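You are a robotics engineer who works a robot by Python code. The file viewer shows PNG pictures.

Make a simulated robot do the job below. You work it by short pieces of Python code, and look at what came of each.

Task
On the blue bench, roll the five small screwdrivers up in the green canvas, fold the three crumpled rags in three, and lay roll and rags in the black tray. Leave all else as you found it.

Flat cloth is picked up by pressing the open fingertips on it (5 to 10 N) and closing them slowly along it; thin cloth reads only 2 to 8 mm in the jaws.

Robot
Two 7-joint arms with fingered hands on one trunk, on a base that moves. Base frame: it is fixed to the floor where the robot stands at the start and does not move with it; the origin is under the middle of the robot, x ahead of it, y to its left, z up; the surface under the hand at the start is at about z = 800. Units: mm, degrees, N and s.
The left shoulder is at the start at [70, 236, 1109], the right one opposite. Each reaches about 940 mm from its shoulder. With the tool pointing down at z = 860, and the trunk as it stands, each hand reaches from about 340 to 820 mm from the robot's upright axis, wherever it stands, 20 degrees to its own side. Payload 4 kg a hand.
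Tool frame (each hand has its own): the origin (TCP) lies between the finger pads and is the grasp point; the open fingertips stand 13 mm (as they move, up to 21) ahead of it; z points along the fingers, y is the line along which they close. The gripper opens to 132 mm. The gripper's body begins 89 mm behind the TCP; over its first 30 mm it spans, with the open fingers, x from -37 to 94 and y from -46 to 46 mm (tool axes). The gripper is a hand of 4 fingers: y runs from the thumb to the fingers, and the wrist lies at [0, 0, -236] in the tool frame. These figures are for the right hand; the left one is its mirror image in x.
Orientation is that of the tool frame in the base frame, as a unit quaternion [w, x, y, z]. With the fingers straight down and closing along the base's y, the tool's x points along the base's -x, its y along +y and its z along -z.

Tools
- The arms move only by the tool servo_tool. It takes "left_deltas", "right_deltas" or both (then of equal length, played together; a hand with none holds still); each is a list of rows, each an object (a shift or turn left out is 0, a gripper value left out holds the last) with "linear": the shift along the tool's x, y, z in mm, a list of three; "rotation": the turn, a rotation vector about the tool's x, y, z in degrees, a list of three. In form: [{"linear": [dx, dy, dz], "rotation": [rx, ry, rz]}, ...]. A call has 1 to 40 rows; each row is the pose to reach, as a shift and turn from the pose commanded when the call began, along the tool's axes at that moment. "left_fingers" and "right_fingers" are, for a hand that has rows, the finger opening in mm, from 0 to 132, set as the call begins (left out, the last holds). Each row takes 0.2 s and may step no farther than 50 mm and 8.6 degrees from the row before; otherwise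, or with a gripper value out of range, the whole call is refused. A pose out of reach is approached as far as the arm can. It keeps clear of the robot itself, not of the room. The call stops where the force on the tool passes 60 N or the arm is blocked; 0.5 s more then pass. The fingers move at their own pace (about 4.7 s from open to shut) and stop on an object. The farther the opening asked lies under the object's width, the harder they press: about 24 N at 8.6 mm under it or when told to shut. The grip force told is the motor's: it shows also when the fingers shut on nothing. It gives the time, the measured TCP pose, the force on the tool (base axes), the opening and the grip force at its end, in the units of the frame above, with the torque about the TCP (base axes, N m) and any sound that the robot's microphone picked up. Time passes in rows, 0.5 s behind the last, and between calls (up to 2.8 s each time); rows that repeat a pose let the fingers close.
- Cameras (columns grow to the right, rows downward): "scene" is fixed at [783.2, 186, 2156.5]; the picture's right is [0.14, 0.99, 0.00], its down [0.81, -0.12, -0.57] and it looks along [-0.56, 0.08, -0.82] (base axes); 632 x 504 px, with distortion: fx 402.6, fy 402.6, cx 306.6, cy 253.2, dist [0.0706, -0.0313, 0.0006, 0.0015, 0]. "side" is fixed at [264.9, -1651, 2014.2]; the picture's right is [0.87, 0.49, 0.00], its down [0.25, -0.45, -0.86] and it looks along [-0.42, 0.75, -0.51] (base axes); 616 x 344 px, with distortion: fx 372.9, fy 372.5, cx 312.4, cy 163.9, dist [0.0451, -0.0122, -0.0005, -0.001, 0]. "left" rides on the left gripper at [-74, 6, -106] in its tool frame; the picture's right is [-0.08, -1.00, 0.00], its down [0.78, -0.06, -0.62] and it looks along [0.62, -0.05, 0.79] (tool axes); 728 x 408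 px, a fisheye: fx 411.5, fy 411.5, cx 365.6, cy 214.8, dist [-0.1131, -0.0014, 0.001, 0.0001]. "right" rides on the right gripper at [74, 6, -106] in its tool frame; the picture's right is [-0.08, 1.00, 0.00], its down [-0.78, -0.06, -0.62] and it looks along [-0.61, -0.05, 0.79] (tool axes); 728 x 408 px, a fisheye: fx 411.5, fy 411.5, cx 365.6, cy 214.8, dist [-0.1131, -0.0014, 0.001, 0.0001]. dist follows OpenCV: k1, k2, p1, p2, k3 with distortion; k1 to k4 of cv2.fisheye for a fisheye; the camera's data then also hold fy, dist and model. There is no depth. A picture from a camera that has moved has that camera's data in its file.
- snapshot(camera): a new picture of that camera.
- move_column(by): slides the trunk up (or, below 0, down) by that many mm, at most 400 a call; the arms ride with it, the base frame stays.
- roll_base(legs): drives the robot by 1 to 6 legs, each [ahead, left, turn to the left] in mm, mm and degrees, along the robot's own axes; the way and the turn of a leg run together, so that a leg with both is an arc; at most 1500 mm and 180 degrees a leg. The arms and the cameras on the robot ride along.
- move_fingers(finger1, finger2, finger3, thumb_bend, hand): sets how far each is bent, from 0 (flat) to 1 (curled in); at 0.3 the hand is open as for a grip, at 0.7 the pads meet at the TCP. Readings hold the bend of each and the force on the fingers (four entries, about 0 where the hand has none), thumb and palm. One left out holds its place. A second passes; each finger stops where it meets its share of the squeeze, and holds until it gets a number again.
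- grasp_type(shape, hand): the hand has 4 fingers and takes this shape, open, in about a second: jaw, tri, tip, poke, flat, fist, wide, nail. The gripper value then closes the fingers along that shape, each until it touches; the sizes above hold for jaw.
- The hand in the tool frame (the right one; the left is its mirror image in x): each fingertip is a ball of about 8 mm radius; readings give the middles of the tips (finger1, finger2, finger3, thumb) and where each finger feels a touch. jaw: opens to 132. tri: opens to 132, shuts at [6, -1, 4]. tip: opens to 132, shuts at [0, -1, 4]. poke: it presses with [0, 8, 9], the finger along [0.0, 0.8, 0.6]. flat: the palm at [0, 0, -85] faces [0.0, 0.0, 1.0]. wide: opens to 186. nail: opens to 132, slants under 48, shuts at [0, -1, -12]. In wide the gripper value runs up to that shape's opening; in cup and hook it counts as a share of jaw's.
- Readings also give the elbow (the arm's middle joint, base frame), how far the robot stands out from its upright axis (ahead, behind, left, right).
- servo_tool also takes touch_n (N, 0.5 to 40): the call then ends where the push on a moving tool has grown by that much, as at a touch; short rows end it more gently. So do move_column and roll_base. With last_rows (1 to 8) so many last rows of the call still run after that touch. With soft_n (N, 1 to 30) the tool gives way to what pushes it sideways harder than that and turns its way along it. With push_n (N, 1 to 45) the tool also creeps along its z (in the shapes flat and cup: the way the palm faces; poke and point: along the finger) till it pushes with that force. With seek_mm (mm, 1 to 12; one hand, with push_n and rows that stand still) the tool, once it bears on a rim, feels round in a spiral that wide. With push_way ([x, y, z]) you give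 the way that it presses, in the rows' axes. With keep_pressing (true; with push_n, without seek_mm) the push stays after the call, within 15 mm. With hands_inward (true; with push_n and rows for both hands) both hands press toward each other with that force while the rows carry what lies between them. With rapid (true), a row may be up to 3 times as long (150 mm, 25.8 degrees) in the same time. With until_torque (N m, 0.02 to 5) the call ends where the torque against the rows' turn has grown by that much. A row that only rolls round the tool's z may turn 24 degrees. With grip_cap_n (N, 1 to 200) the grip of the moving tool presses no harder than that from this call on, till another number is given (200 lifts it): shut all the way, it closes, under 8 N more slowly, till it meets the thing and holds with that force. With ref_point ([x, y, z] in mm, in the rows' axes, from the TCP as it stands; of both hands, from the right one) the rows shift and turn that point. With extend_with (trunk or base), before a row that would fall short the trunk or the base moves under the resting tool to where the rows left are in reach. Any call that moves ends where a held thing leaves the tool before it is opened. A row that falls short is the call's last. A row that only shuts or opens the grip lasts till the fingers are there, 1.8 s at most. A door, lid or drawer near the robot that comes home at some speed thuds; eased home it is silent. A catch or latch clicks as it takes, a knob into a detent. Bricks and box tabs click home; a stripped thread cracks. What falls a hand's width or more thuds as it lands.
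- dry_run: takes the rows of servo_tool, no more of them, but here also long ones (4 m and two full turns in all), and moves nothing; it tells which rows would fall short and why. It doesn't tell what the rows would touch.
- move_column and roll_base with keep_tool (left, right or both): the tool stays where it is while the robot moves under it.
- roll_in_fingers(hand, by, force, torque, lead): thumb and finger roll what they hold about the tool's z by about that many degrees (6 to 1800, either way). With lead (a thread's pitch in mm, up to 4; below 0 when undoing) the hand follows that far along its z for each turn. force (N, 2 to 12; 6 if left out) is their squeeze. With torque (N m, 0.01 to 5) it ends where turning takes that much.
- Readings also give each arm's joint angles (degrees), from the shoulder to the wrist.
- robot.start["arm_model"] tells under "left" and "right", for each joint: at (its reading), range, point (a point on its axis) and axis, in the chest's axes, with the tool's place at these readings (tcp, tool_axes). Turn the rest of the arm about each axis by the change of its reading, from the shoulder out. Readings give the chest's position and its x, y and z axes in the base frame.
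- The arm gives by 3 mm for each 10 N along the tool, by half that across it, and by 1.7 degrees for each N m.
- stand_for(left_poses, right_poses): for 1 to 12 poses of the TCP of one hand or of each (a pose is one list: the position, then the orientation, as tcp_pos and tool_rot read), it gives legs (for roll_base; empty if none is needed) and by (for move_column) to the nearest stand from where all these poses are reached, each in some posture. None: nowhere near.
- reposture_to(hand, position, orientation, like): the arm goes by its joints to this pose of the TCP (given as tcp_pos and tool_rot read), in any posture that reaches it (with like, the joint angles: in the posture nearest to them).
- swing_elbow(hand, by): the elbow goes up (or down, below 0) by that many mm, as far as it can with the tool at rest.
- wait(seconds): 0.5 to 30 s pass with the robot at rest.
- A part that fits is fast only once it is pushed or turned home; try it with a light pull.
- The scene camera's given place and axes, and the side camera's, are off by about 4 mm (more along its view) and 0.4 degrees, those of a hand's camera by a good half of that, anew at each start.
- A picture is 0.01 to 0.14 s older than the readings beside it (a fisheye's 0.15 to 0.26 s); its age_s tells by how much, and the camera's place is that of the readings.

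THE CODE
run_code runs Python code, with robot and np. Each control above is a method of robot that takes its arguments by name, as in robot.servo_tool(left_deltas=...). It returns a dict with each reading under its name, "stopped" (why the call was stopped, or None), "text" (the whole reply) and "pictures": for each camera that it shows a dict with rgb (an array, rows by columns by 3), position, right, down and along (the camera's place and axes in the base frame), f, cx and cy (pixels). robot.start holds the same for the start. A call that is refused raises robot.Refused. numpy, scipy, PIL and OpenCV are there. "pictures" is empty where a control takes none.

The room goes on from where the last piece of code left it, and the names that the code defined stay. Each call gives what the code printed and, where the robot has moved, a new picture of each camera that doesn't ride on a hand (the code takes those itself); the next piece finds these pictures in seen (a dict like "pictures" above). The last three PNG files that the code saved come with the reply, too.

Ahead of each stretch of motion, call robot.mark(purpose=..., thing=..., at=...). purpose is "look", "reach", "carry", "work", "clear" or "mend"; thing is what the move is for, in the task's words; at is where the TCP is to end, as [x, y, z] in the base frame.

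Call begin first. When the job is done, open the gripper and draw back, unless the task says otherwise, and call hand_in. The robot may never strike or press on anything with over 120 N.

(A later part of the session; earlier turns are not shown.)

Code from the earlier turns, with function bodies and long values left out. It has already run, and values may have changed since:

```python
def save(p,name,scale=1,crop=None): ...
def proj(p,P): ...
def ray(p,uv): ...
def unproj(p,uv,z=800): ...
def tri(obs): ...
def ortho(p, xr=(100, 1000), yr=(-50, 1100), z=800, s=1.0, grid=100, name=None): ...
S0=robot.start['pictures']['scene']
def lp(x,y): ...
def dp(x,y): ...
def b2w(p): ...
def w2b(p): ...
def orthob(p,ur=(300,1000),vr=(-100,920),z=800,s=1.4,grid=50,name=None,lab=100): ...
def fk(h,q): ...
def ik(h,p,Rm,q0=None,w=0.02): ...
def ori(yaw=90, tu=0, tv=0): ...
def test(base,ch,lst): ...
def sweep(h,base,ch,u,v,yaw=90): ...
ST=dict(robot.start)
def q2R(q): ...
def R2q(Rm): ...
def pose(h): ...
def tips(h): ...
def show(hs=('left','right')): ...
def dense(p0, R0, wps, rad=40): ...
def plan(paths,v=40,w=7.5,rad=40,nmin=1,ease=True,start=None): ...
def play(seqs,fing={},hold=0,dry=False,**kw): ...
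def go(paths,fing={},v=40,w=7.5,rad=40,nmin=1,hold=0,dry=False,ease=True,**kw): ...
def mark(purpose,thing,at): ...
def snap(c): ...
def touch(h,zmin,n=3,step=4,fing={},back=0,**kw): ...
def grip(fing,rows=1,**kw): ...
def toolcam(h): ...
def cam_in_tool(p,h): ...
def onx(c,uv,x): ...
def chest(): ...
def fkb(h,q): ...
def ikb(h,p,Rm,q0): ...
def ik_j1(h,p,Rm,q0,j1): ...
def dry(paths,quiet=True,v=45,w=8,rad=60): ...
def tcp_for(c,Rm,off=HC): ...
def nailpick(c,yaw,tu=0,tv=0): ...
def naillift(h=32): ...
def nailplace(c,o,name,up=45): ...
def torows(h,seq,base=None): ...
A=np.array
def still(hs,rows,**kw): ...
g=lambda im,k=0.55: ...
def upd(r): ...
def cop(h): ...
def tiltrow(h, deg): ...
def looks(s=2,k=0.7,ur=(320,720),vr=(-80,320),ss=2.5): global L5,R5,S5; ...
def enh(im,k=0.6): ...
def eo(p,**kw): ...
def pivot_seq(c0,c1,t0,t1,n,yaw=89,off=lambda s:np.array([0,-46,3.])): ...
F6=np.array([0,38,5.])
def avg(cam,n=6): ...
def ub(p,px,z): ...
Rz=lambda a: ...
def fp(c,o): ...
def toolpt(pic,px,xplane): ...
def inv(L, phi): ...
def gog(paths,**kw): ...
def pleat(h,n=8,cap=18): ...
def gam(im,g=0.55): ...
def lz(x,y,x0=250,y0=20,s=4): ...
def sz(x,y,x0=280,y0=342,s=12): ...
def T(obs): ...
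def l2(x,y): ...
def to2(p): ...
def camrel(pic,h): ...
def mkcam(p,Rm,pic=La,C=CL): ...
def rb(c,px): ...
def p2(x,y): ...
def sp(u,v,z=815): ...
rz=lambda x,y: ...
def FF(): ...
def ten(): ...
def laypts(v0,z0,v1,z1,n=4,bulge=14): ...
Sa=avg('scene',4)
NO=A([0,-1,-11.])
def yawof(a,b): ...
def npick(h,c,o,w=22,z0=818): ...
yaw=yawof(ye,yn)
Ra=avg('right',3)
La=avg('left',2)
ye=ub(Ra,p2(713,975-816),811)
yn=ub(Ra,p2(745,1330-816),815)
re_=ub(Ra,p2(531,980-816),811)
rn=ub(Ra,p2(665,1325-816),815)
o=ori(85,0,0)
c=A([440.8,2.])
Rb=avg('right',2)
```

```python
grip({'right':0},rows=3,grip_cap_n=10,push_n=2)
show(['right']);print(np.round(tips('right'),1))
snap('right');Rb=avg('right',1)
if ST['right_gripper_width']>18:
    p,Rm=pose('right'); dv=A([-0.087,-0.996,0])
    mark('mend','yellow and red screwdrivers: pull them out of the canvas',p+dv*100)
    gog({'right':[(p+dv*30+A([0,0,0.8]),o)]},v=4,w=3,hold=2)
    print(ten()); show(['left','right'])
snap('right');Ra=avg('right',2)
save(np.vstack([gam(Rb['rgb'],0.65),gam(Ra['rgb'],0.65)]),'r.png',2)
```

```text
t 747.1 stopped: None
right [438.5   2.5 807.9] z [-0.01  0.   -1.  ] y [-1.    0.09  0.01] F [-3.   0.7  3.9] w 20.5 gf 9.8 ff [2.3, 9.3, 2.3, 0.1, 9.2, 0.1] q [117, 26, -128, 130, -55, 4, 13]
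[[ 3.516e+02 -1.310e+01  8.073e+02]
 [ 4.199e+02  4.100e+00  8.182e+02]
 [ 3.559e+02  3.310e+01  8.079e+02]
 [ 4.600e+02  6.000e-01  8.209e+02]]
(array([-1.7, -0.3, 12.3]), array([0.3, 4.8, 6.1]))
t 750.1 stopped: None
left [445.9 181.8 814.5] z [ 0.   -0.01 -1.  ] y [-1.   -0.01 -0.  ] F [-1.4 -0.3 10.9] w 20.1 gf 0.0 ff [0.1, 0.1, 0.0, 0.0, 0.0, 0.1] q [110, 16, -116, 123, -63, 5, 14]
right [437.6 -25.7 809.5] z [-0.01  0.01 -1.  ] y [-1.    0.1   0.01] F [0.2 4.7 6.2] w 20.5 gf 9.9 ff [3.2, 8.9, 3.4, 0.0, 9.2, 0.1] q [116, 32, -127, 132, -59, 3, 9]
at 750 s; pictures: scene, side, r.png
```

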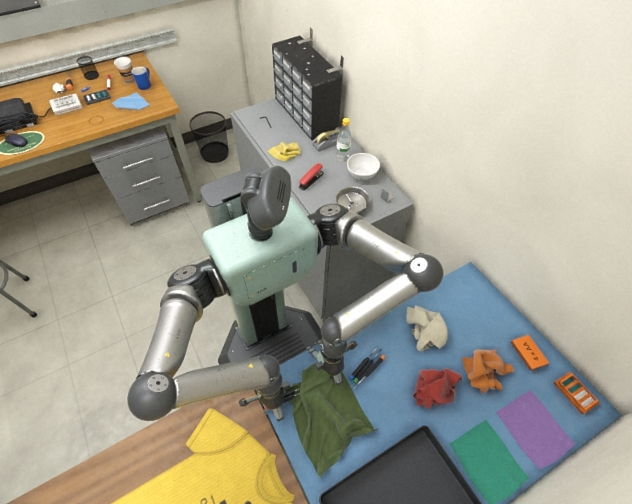

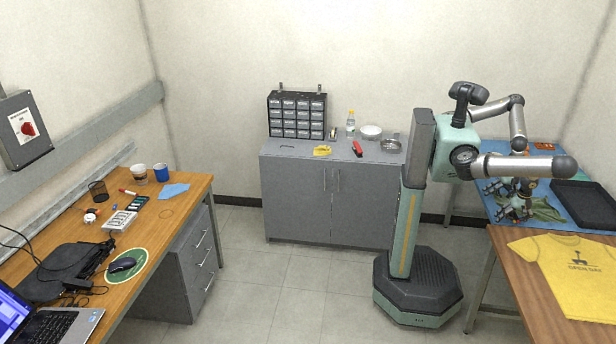

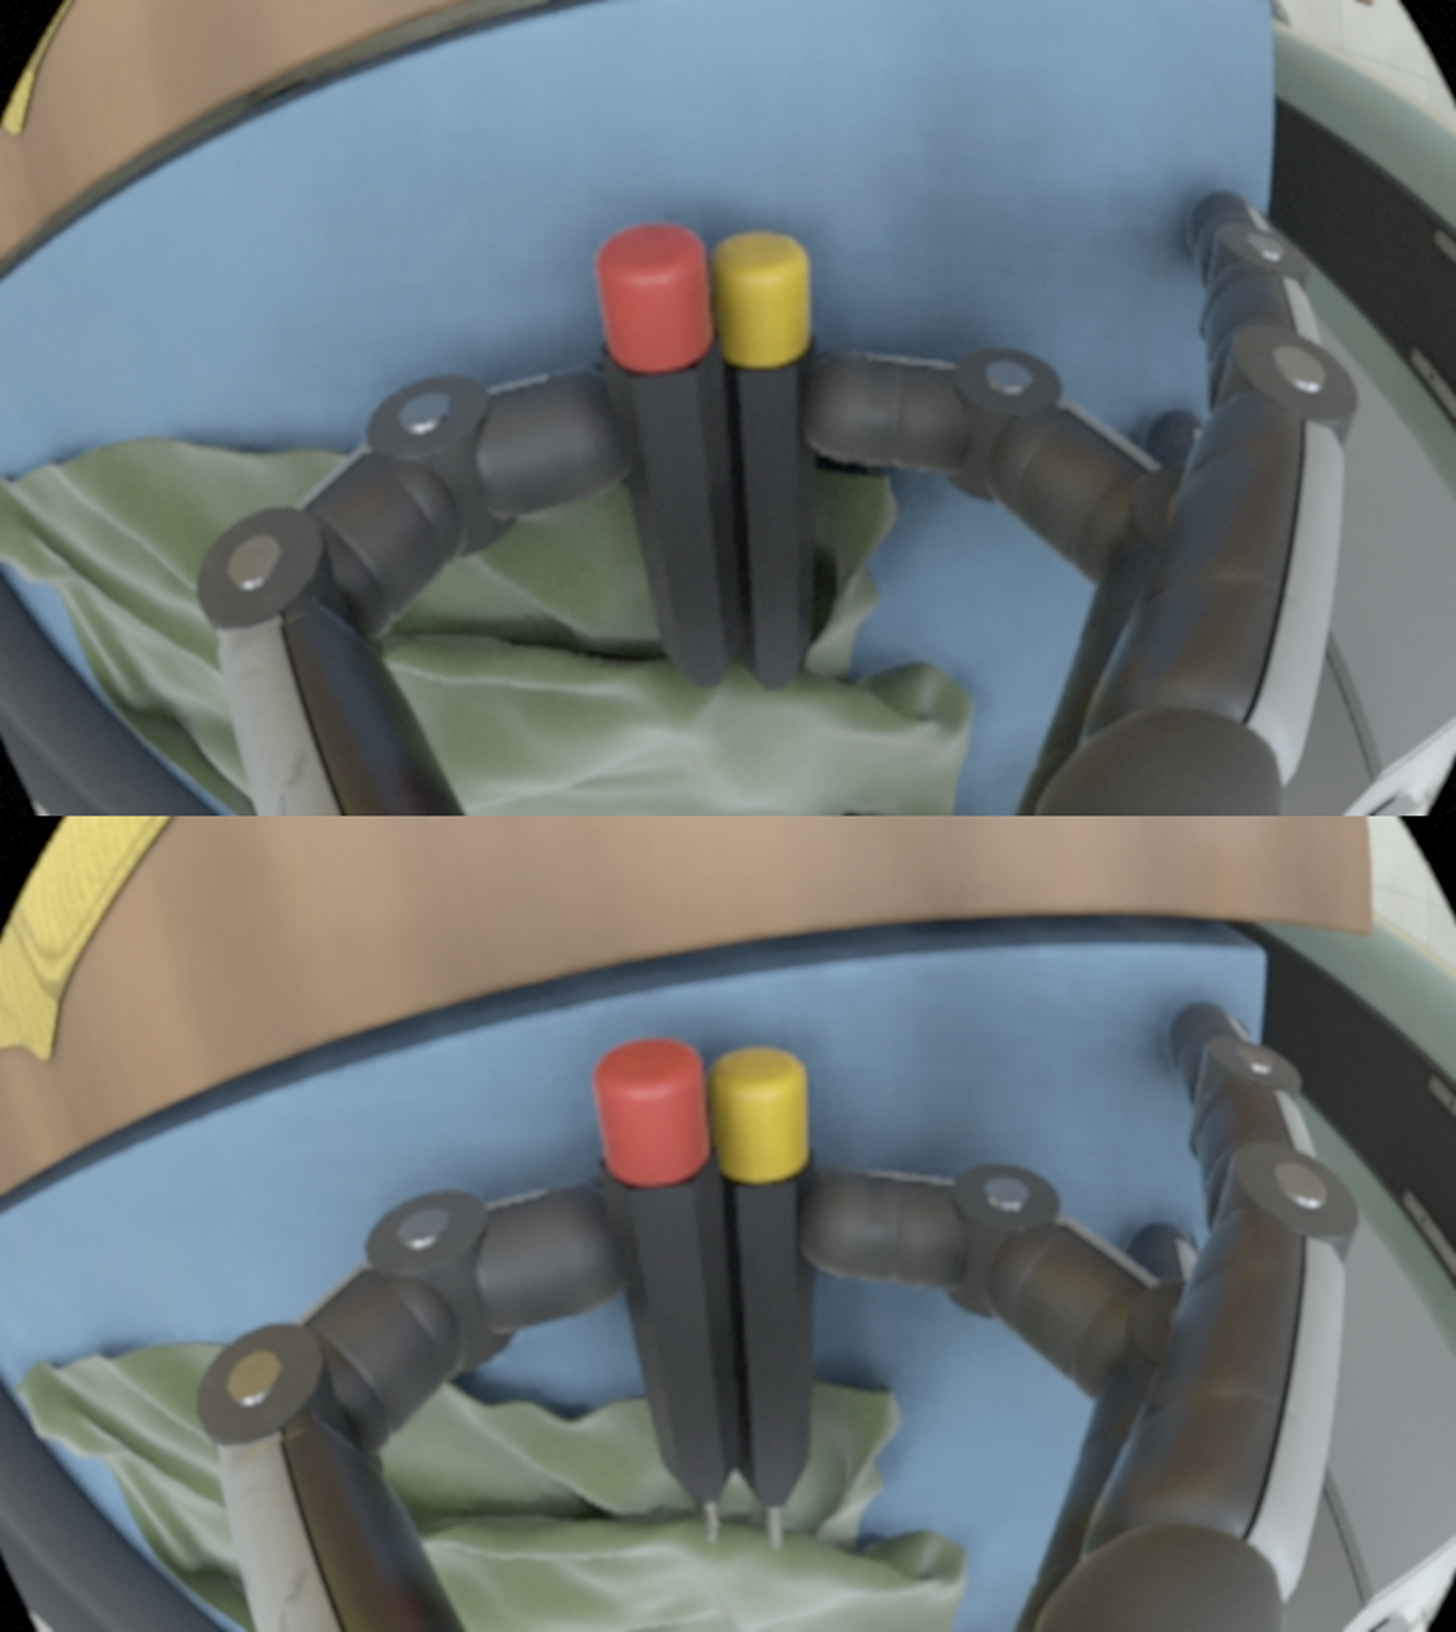

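```python
p,Rm=pose('right')
gog({'right':[(p+dv*10+A([0,0,5.]),o),(p+dv*68+A([0,0,7.]),o)]},v=7,w=3,rad=5,hold=2)
print(ten()); show(['left','right'])
snap('right');Ra=avg('right',2);Sa=avg('scene',3)
save(gam(Ra['rgb'],0.65),'r.png',2)
save(gam(eo(Sa,ur=(320,740),vr=(-220,400),z=803,s=1.6,grid=20),0.8),'a.png')
```

```text
(array([-0.9,  0.9, 12. ]), array([-0. ,  0.6, -0.1]))
t 755.3 stopped: None
left [446.3 181.6 814.6] z [ 0. -0. -1.] y [-1.   -0.01 -0.  ] F [-1.1  1.2 12.3] w 19.8 gf 0.1 ff [0.1, 0.0, 0.1, 0.0, 0.1, 0.1] q [110, 16, -116, 123, -63, 5, 14]
right [432.1 -96.1 814.5] z [ 0.02 -0.01 -1.  ] y [-1.    0.07 -0.02] F [-0.3  0.6  0.2] w 20.5 gf 10.6 ff [0.2, 9.1, 0.4, 0.1, 9.1, 0.0] q [115, 48, -125, 136, -68, -1, -2]
at 756 s; pictures: scene, side, r.png, a.png
```

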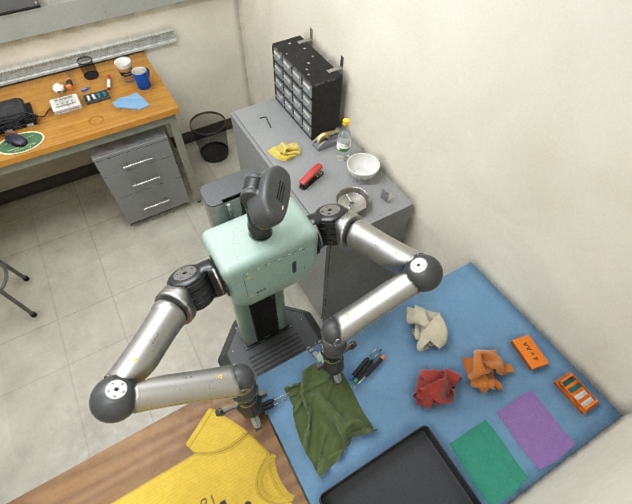

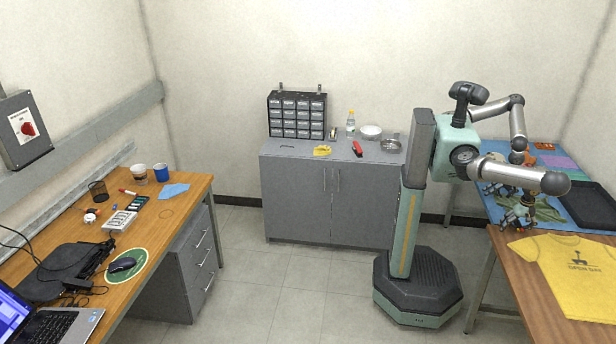

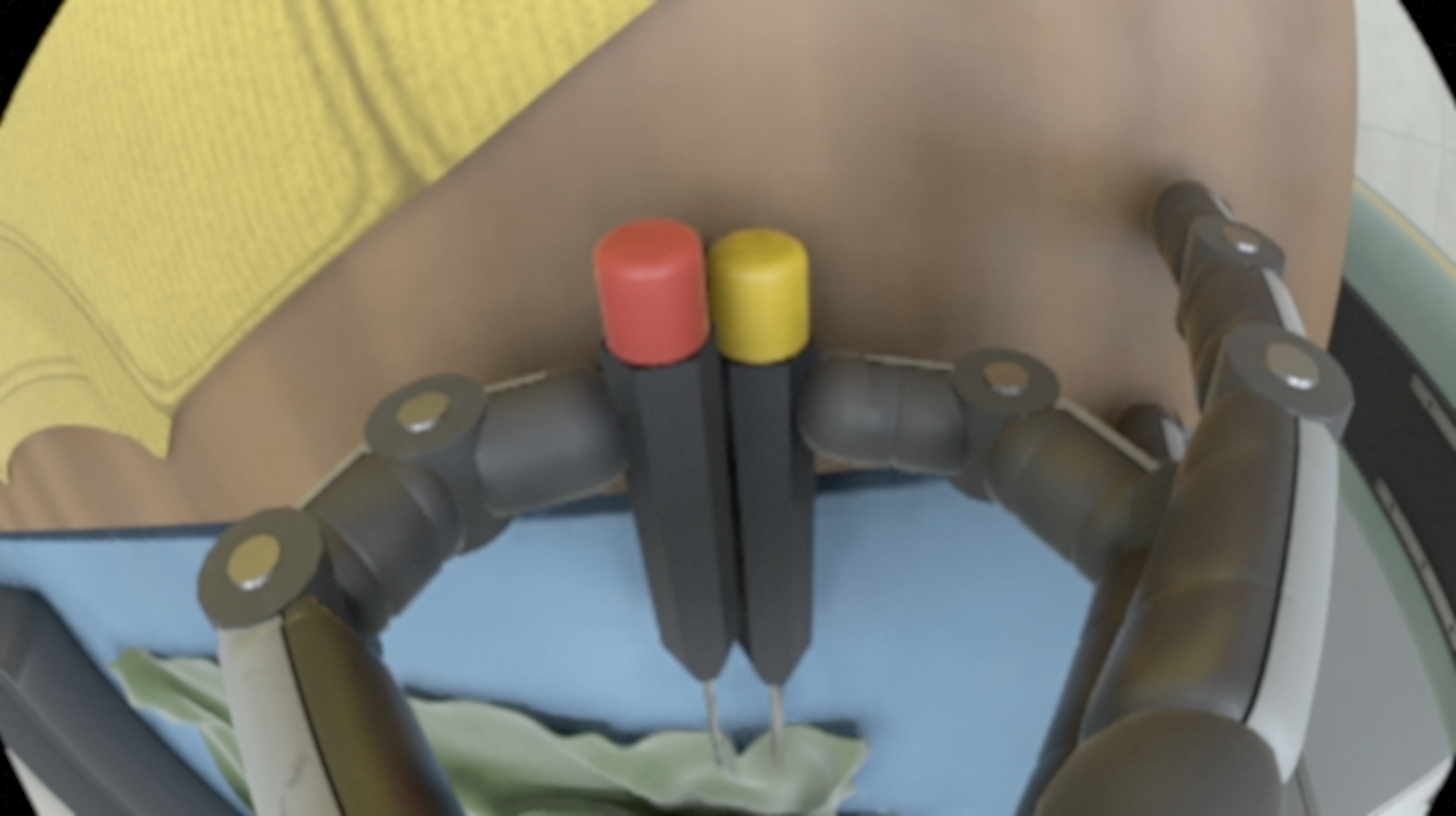

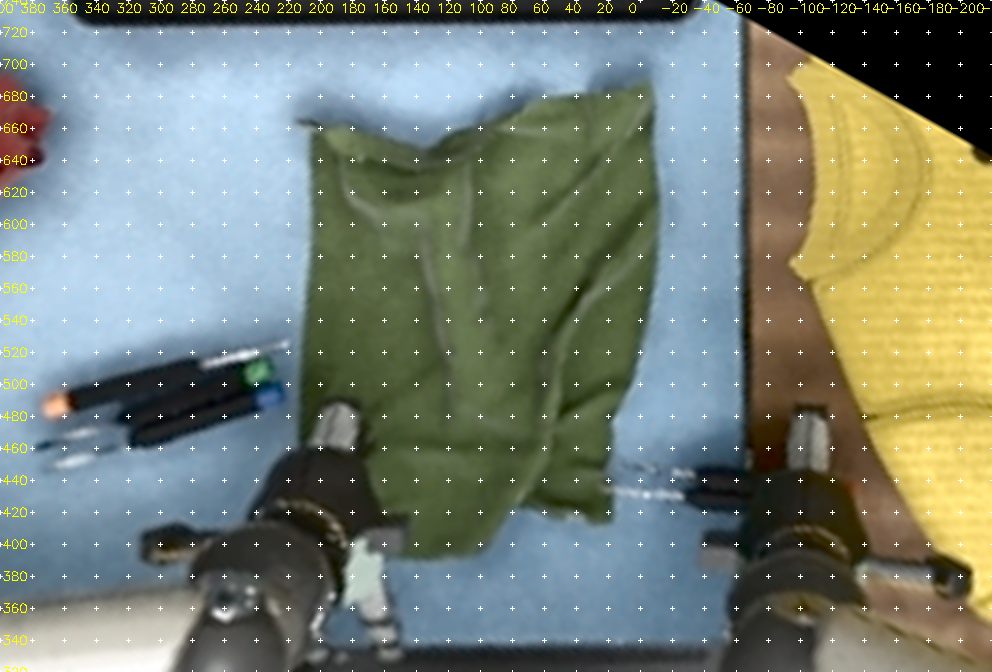

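```python
show()
snap('left');La=avg('left',2);Ra=avg('right',2);Sa=avg('scene',4)
save(np.vstack([gam(La['rgb'],0.65),gam(Ra['rgb'],0.65)]),'lr.png',2)
save(gam(eo(Sa,ur=(300,800),vr=(-250,450),z=803,s=2,grid=20),0.8),'a.png')
save(gam(Sa['rgb'],0.8),'s.png',2)
```

```text
t 755.3 stopped: None
left [446.3 181.6 814.6] z [ 0. -0. -1.] y [-1.   -0.01 -0.  ] F [-1.1  1.2 12.3] w 19.8 gf 0.1 ff [0.1, 0.0, 0.1, 0.0, 0.1, 0.1] q [110, 16, -116, 123, -63, 5, 14]
right [432.1 -96.1 814.5] z [ 0.02 -0.01 -1.  ] y [-1.    0.07 -0.02] F [-0.3  0.6  0.2] w 20.5 gf 10.6 ff [0.2, 9.1, 0.4, 0.1, 9.1, 0.0] q [115, 48, -125, 136, -68, -1, -2]
at 759 s; pictures: lr.png, a.png, s.png
```

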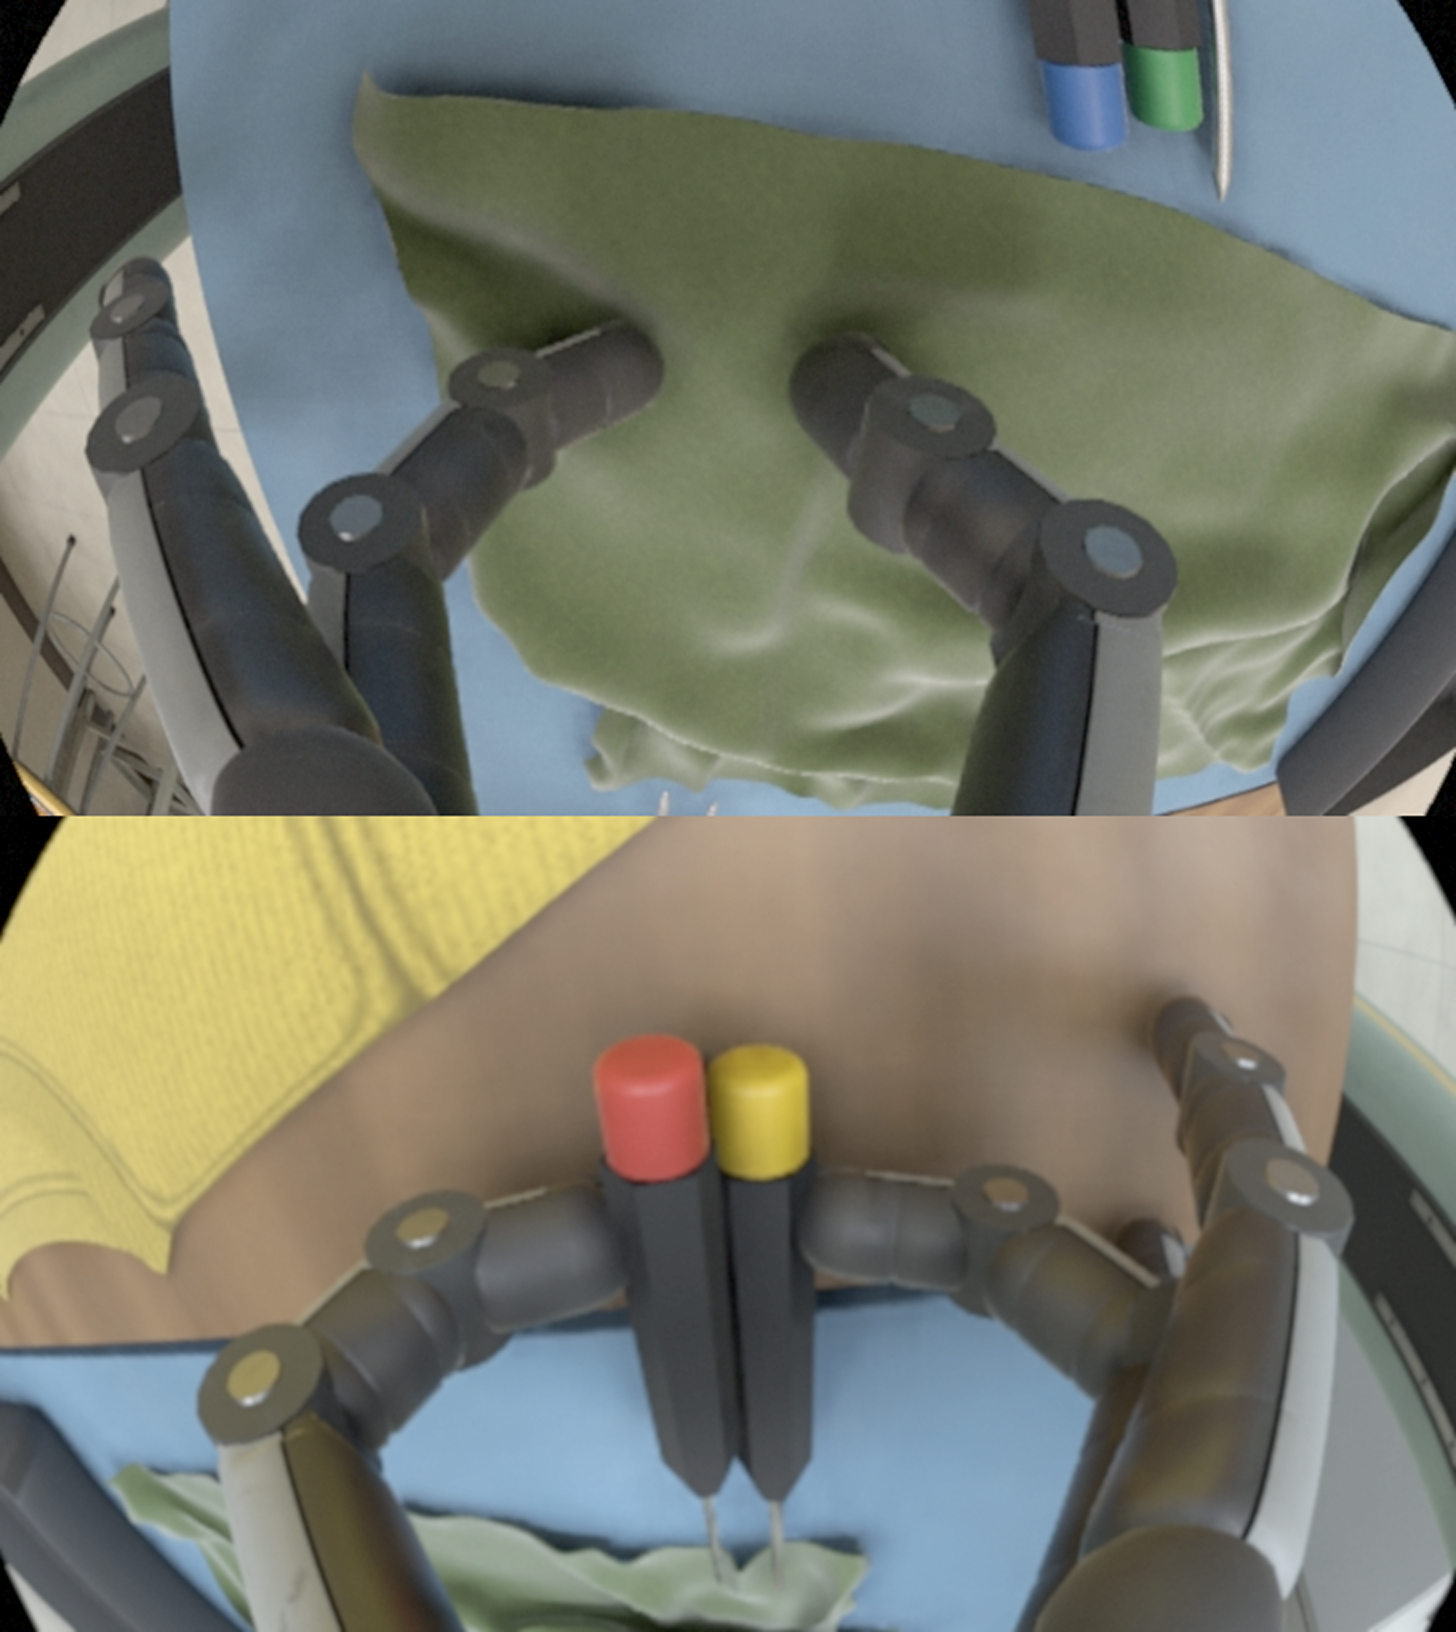

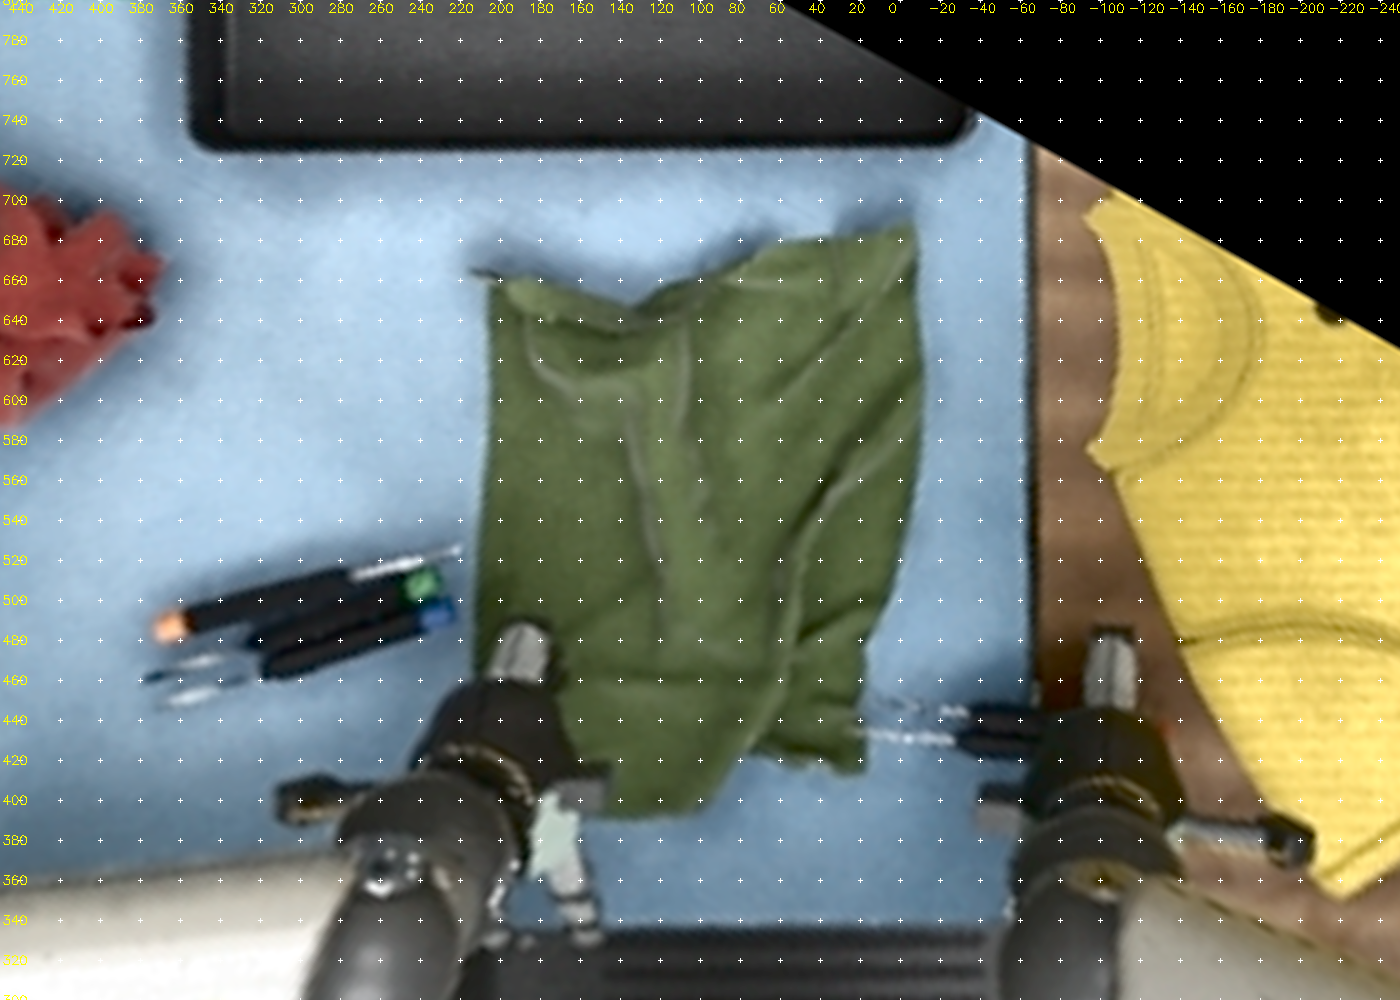

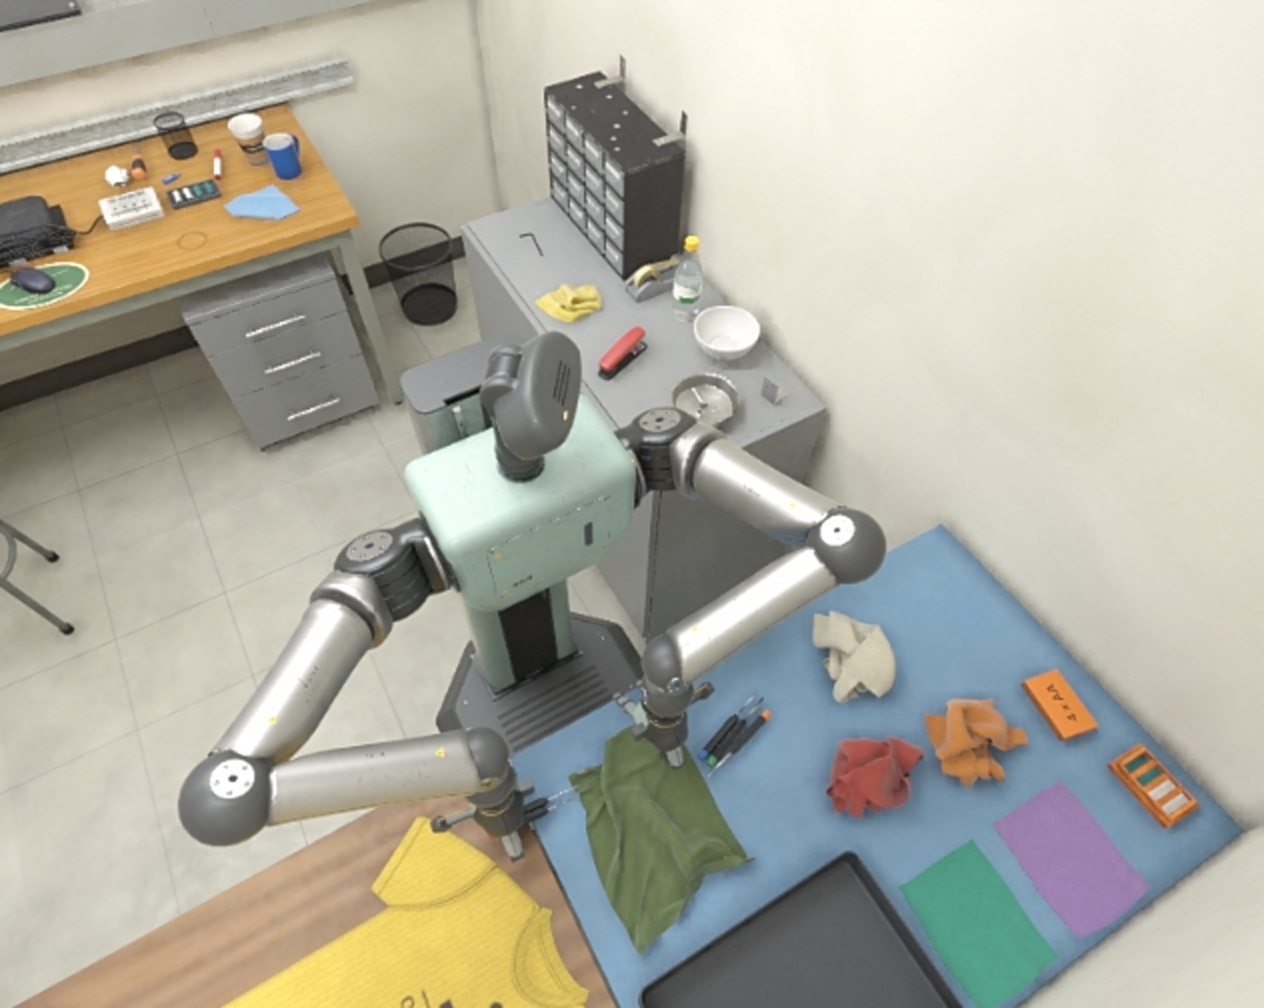

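```python
print(NO,F6,chest())
print(tips('right'))
print(dry({'right':[((432,-96,845),ori(80,0,0)),((434,-98,845),ori(40,0,0)),((434,-98,845),ori(0,0,0)),((434,-98,803),ori(0,0,0))]}))
```

```text
[  0.  -1. -11.] [ 0. 38.  5.] (array([  60.05181028,  129.65859047, 1149.5       ]), array([[ 1.00002034e+00, -3.94791809e-04,  2.36697196e-03],
       [ 3.94791809e-04,  1.00002034e+00, -8.10829045e-04],
       [-2.40000000e-03,  8.00000000e-04,  1.00000000e+00]]))
[[ 352.41077777 -112.98620617  809.86697538]
 [ 414.93650979  -94.42574688  824.59457486]
 [ 356.4033548   -68.0657811   808.35875118]
 [ 455.22867479  -98.02837085  827.25211891]]
(12, 'every row is in reach')
at 761 s; pictures: scene, side
```

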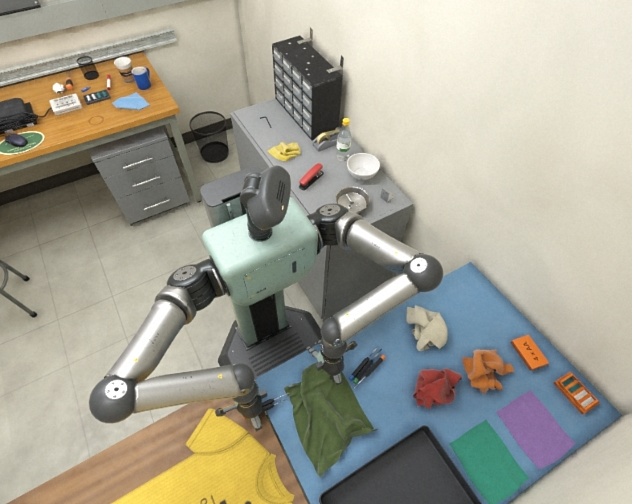

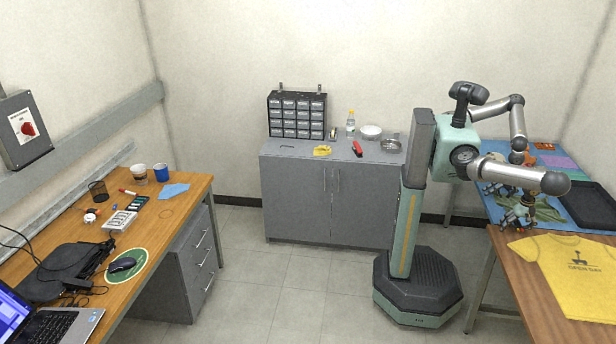

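```python
print(dry({'right':[((432,-96,845),ori(80,0,0)),((434,-98,845),ori(0,0,0)),((460,30,860),ori(-45,0,0)),((470,140,840),ori(-90,0,0)),((470,140,805),ori(-90,0,0))]}))
print(dry({'right':[((432,-96,845),ori(80,0,0)),((420,-40,845),ori(90,0,0)),((378,-40,815),ori(90,0,0))]}))
print(dry({'right':[((432,-96,845),ori(80,0,0)),((420,-40,845),ori(90,-5,0)),((378,-40,815),ori(90,-12,0))]}))
print(dry({'right':[((432,-96,845),ori(80,0,0)),((500,-40,1130),ori(90,0,0)),((700,-40,1130),ori(90,0,0))]}))
print(dry({'left':[((446,182,845),ori(90,0,0)),((500,205,1130),ori(90,0,0)),((700,205,1130),ori(90,0,0)),((378,205,815),ori(90,0,0))]}))
```

```text
(23, 'right hand would fall short: row 20, 21, 22, 23 (row 20: the arm would meet the other arm; short by 18.0 mm and 7.0 degrees; the last pose is in reach with the trunk moved by 300.0 mm; with extend_with the robot looks for a place from which the rows are in reach)')
(4, 'every row is in reach')
(4, 'every row is in reach')
(12, 'right hand would fall short: row 12 (row 12: joint 3, 5 at its end (1 is at the shoulder); short by 12.0 mm and 0.0 degrees; the last pose is in reach with the trunk moved by 50.0 mm; with extend_with the robot looks for a place from which the rows are in reach)')
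(21, 'every row is in reach')
at 763 s; pictures: scene, side
```

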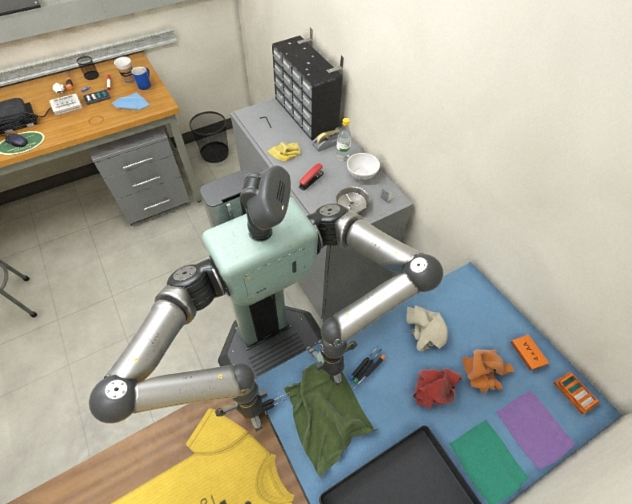

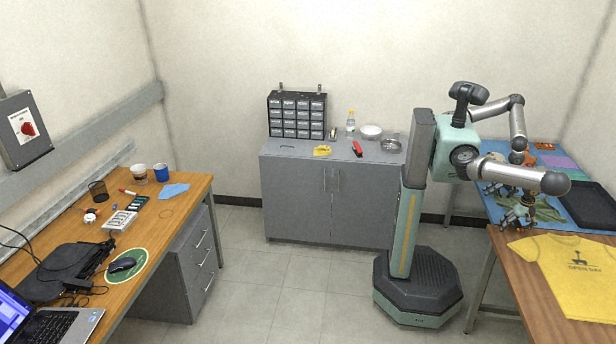

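```python
q=A(ST['right_joints']) if 'right_joints' in ST else None
print([k for k in ST.keys()])
print(dry({'right':[((432,-96,845),ori(80,0,0)),((434,-98,845),ori(0,0,0)),((460,-50,860),ori(-45,0,0)),((470,-20,840),ori(-90,0,0))]}))
for j in robot.start['arm_model']['right'] if isinstance(robot.start['arm_model']['right'],list) else [robot.start['arm_model']['right']]: print(j)
```

```text
['stopped', 'text', 'clock', 'left_tcp_pos', 'left_tool_rot', 'left_force', 'left_moment', 'left_gripper_width', 'left_gripper_force', 'left_shape', 'left_bend', 'left_finger forces', 'left_fingertips', 'left_joint angles', 'left_elbow', 'right_tcp_pos', 'right_tool_rot', 'right_force', 'right_moment', 'right_gripper_width', 'right_gripper_force', 'right_shape', 'right_bend', 'right_finger forces', 'right_fingertips', 'right_joint angles', 'right_elbow', 'trunk travel left (down, up)', 'robot x, y, heading', 'stands out', 'chest position', 'chest axes', 'pictures', 'arm_model', "left joints allow a turn about the tool's z of", "right joints allow a turn about the tool's z of", 'stopped in row 4 (left hand)', 'left_mean force', 'right_mean force', 'stopped in row 5 (left hand)', 'left hand out of reach, approached as far as the arm can', 'stopped in row 1 (right hand)', 'stopped in row 3 (left hand)', 'stopped in row 8 (left hand)', 'stopped in row 13 (left hand)', 'stopped in row 4 (right hand)', 'stopped in row 8 (right hand)', 'right hand out of reach, approached as far as the arm can', 'heard', 'left_still pressing with', 'right_touch']
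(22, 'right hand would fall short: row 22 (row 22: joint 5, 7 at its end (1 is at the shoulder); short by 3.0 mm and 4.0 degrees; the last pose is in reach with the trunk moved by 100.0 mm; with extend_with the robot looks for a place from which the rows are in reach)')
{'at': [126.98, -1.86, -114.33, 66.02, -83.65, 43.5, 62.67], 'range': [[-66.0, 170.0], [-23.0, 147.0], [-147.0, 147.0], [2.0, 144.0], [-84.0, 84.0], [-115.0, 115.0], [-172.0, 172.0]], 'point': [[67.0, -164.3, 0.2], [67.0, -237.5, 0.0], [150.1, -234.2, 62.9], [350.9, -198.0, 198.8], [519.2, 28.1, 201.0], [567.5, 3.5, 144.3], [568.0, 3.9, 89.3]], 'axis': [[0.0, -1.0, -0.0018], [0.6037, 0.0014, -0.7972], [0.7968, 0.0314, 0.6034], [-0.5608, 0.4104, 0.7191], [0.6366, -0.3417, 0.6914], [0.4642, 0.8857, 0.0103], [0.0085, 0.0072, -0.9999]], 'slides': [False, False, False, False, False, False, False], 'tcp': [569.6, 5.2, -92.0], 'tool_axes': [[-0.9999, 0.0058, -0.0085], [0.0058, 1.0, 0.0072], [0.0085, 0.0072, -0.9999]]}
at 765 s; pictures: scene, side
```

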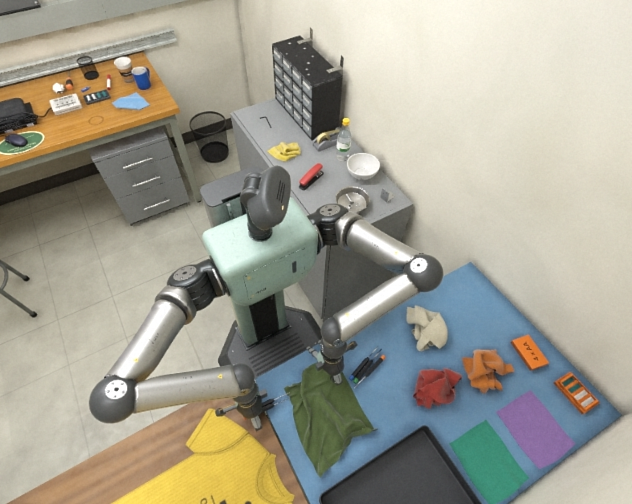

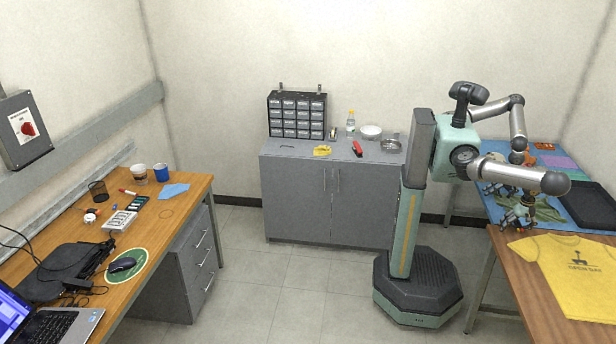

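```python
mark('mend','yellow and red screwdrivers: set aside while the canvas is spread again',(462,-90,800))
o=ori(180,0,-6)
r=gog({'right':[((436,-98,836),ori(95,0,0)),((452,-94,842),ori(140,0,-2)),(tcp_for(A([462,-90,836.]),o,NO),o)]},fing={'right':13},v=20,w=7,rad=15)
show(['right']);print(np.round(tips('right'),1))
snap('right');Ra=avg('right',2)
save(gam(Ra['rgb'],0.65),'r.png',2)
```

```text
t 768.7 stopped: None
right [462.2 -91.4 825.3] z [-0.   -0.1  -0.99] y [ 0.   -0.99  0.1 ] F [ 0.1  0.6 -0.9] w 20.5 gf 10.2 ff [0.0, 9.0, 0.0, 0.0, 9.2, 0.1] q [118, 38, -127, 130, -68, 5, -95]
[[ 485.4 -169.5  830.5]
 [ 462.  -107.3  837.5]
 [ 440.1 -168.7  829.4]
 [ 462.4  -66.8  835. ]]
at 769 s; pictures: scene, side, r.png
```

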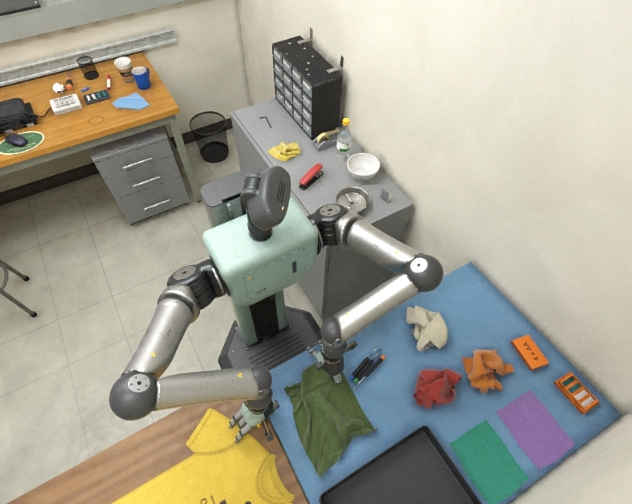

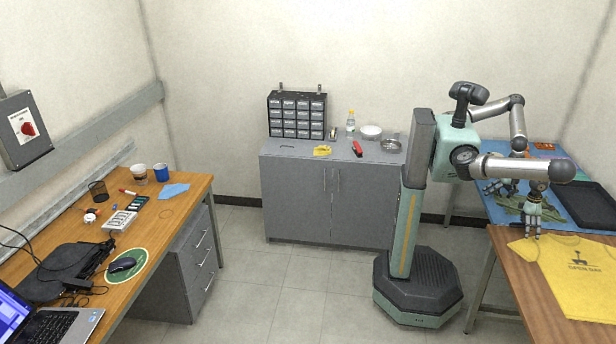

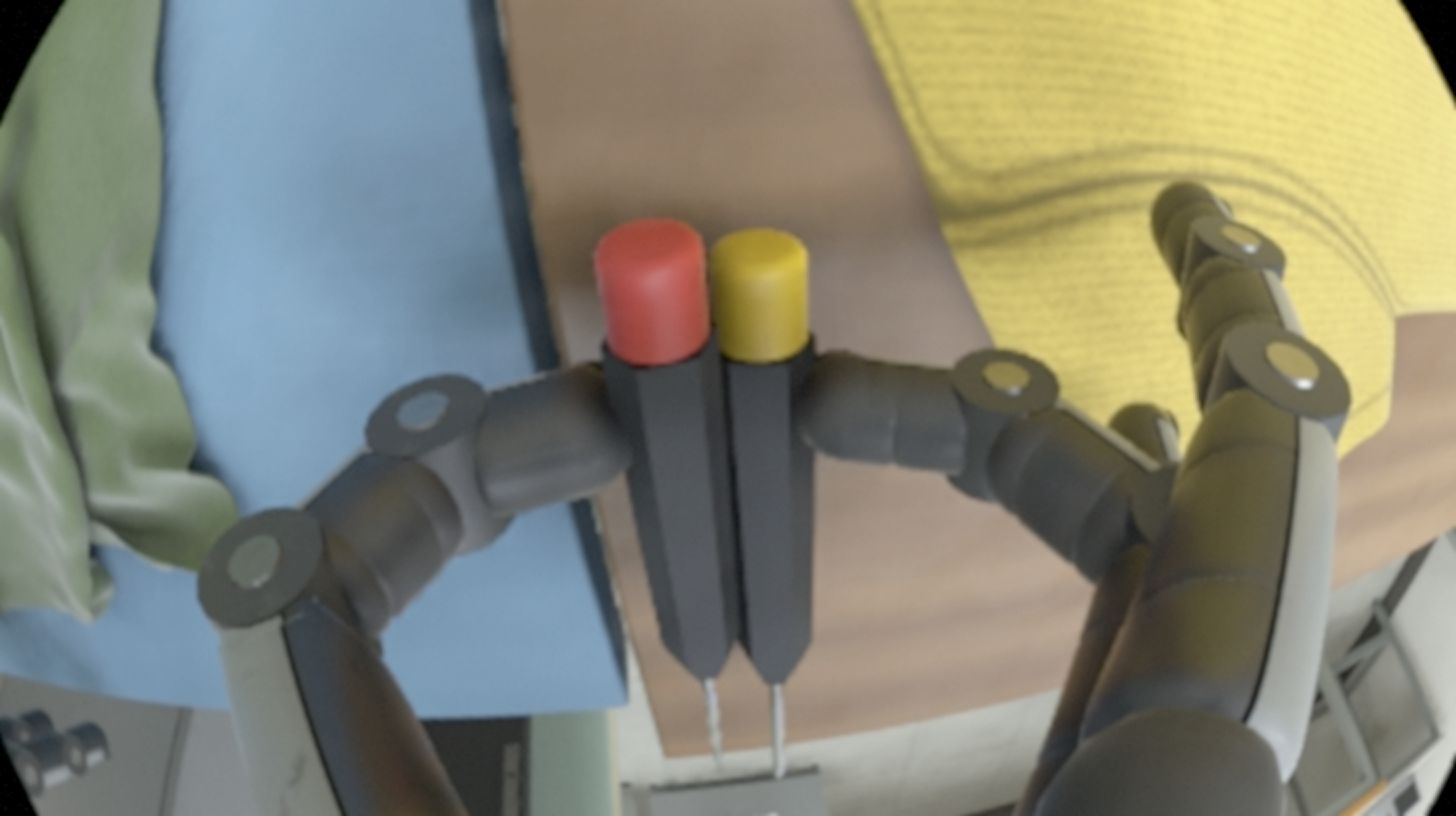

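```python
print(ub(Ra,(557/2,365/2),802.5),ub(Ra,(532/2,365/2),802.5),ub(Ra,(990/2,340/2),802.5),ub(Ra,(930/2,195/2),802.5))
o=ori(180,0,-12)
r=gog({'right':[(tcp_for(A([464,-95,822.]),o,NO),o)]},v=8,w=4,rad=15)
touch('right',795,n=2,step=2.5)
show(['right']);print(np.round(tips('right'),1))
snap('right');Ra=avg('right',2)
save(gam(Ra['rgb'],0.65),'r.png',2)
```

```text
[455.9 -60.2 802.5] [456.6 -55.5 802.5] [ 450.4 -143.9  802.5] [ 482.2 -129.7  802.5]
STOP: stopped in row 5 (right hand): the force on the tool changed by as much as was asked; the commanded pose now lies on the row's line, as far along as the tool got
t 773.6 stopped: stopped in row 5 (right hand): the force on the tool changed by as much as was asked; the commanded pose now lies on the row's line, as far along as the tool got
right [464.  -98.5 805.8] z [-0.   -0.2  -0.98] y [-0.   -0.98  0.2 ] F [ 0.4 -0.4  4.2] w 20.9 gf 10.0 ff [0.0, 8.1, 0.1, 0.0, 8.1, 0.0] q [115, 32, -128, 127, -70, 2, -92]
[[ 486.5 -175.8  819. ]
 [ 465.  -112.5  820.1]
 [ 441.2 -174.7  817.8]
 [ 464.2  -74.9  814.6]]
at 774 s; pictures: scene, side, r.png
```

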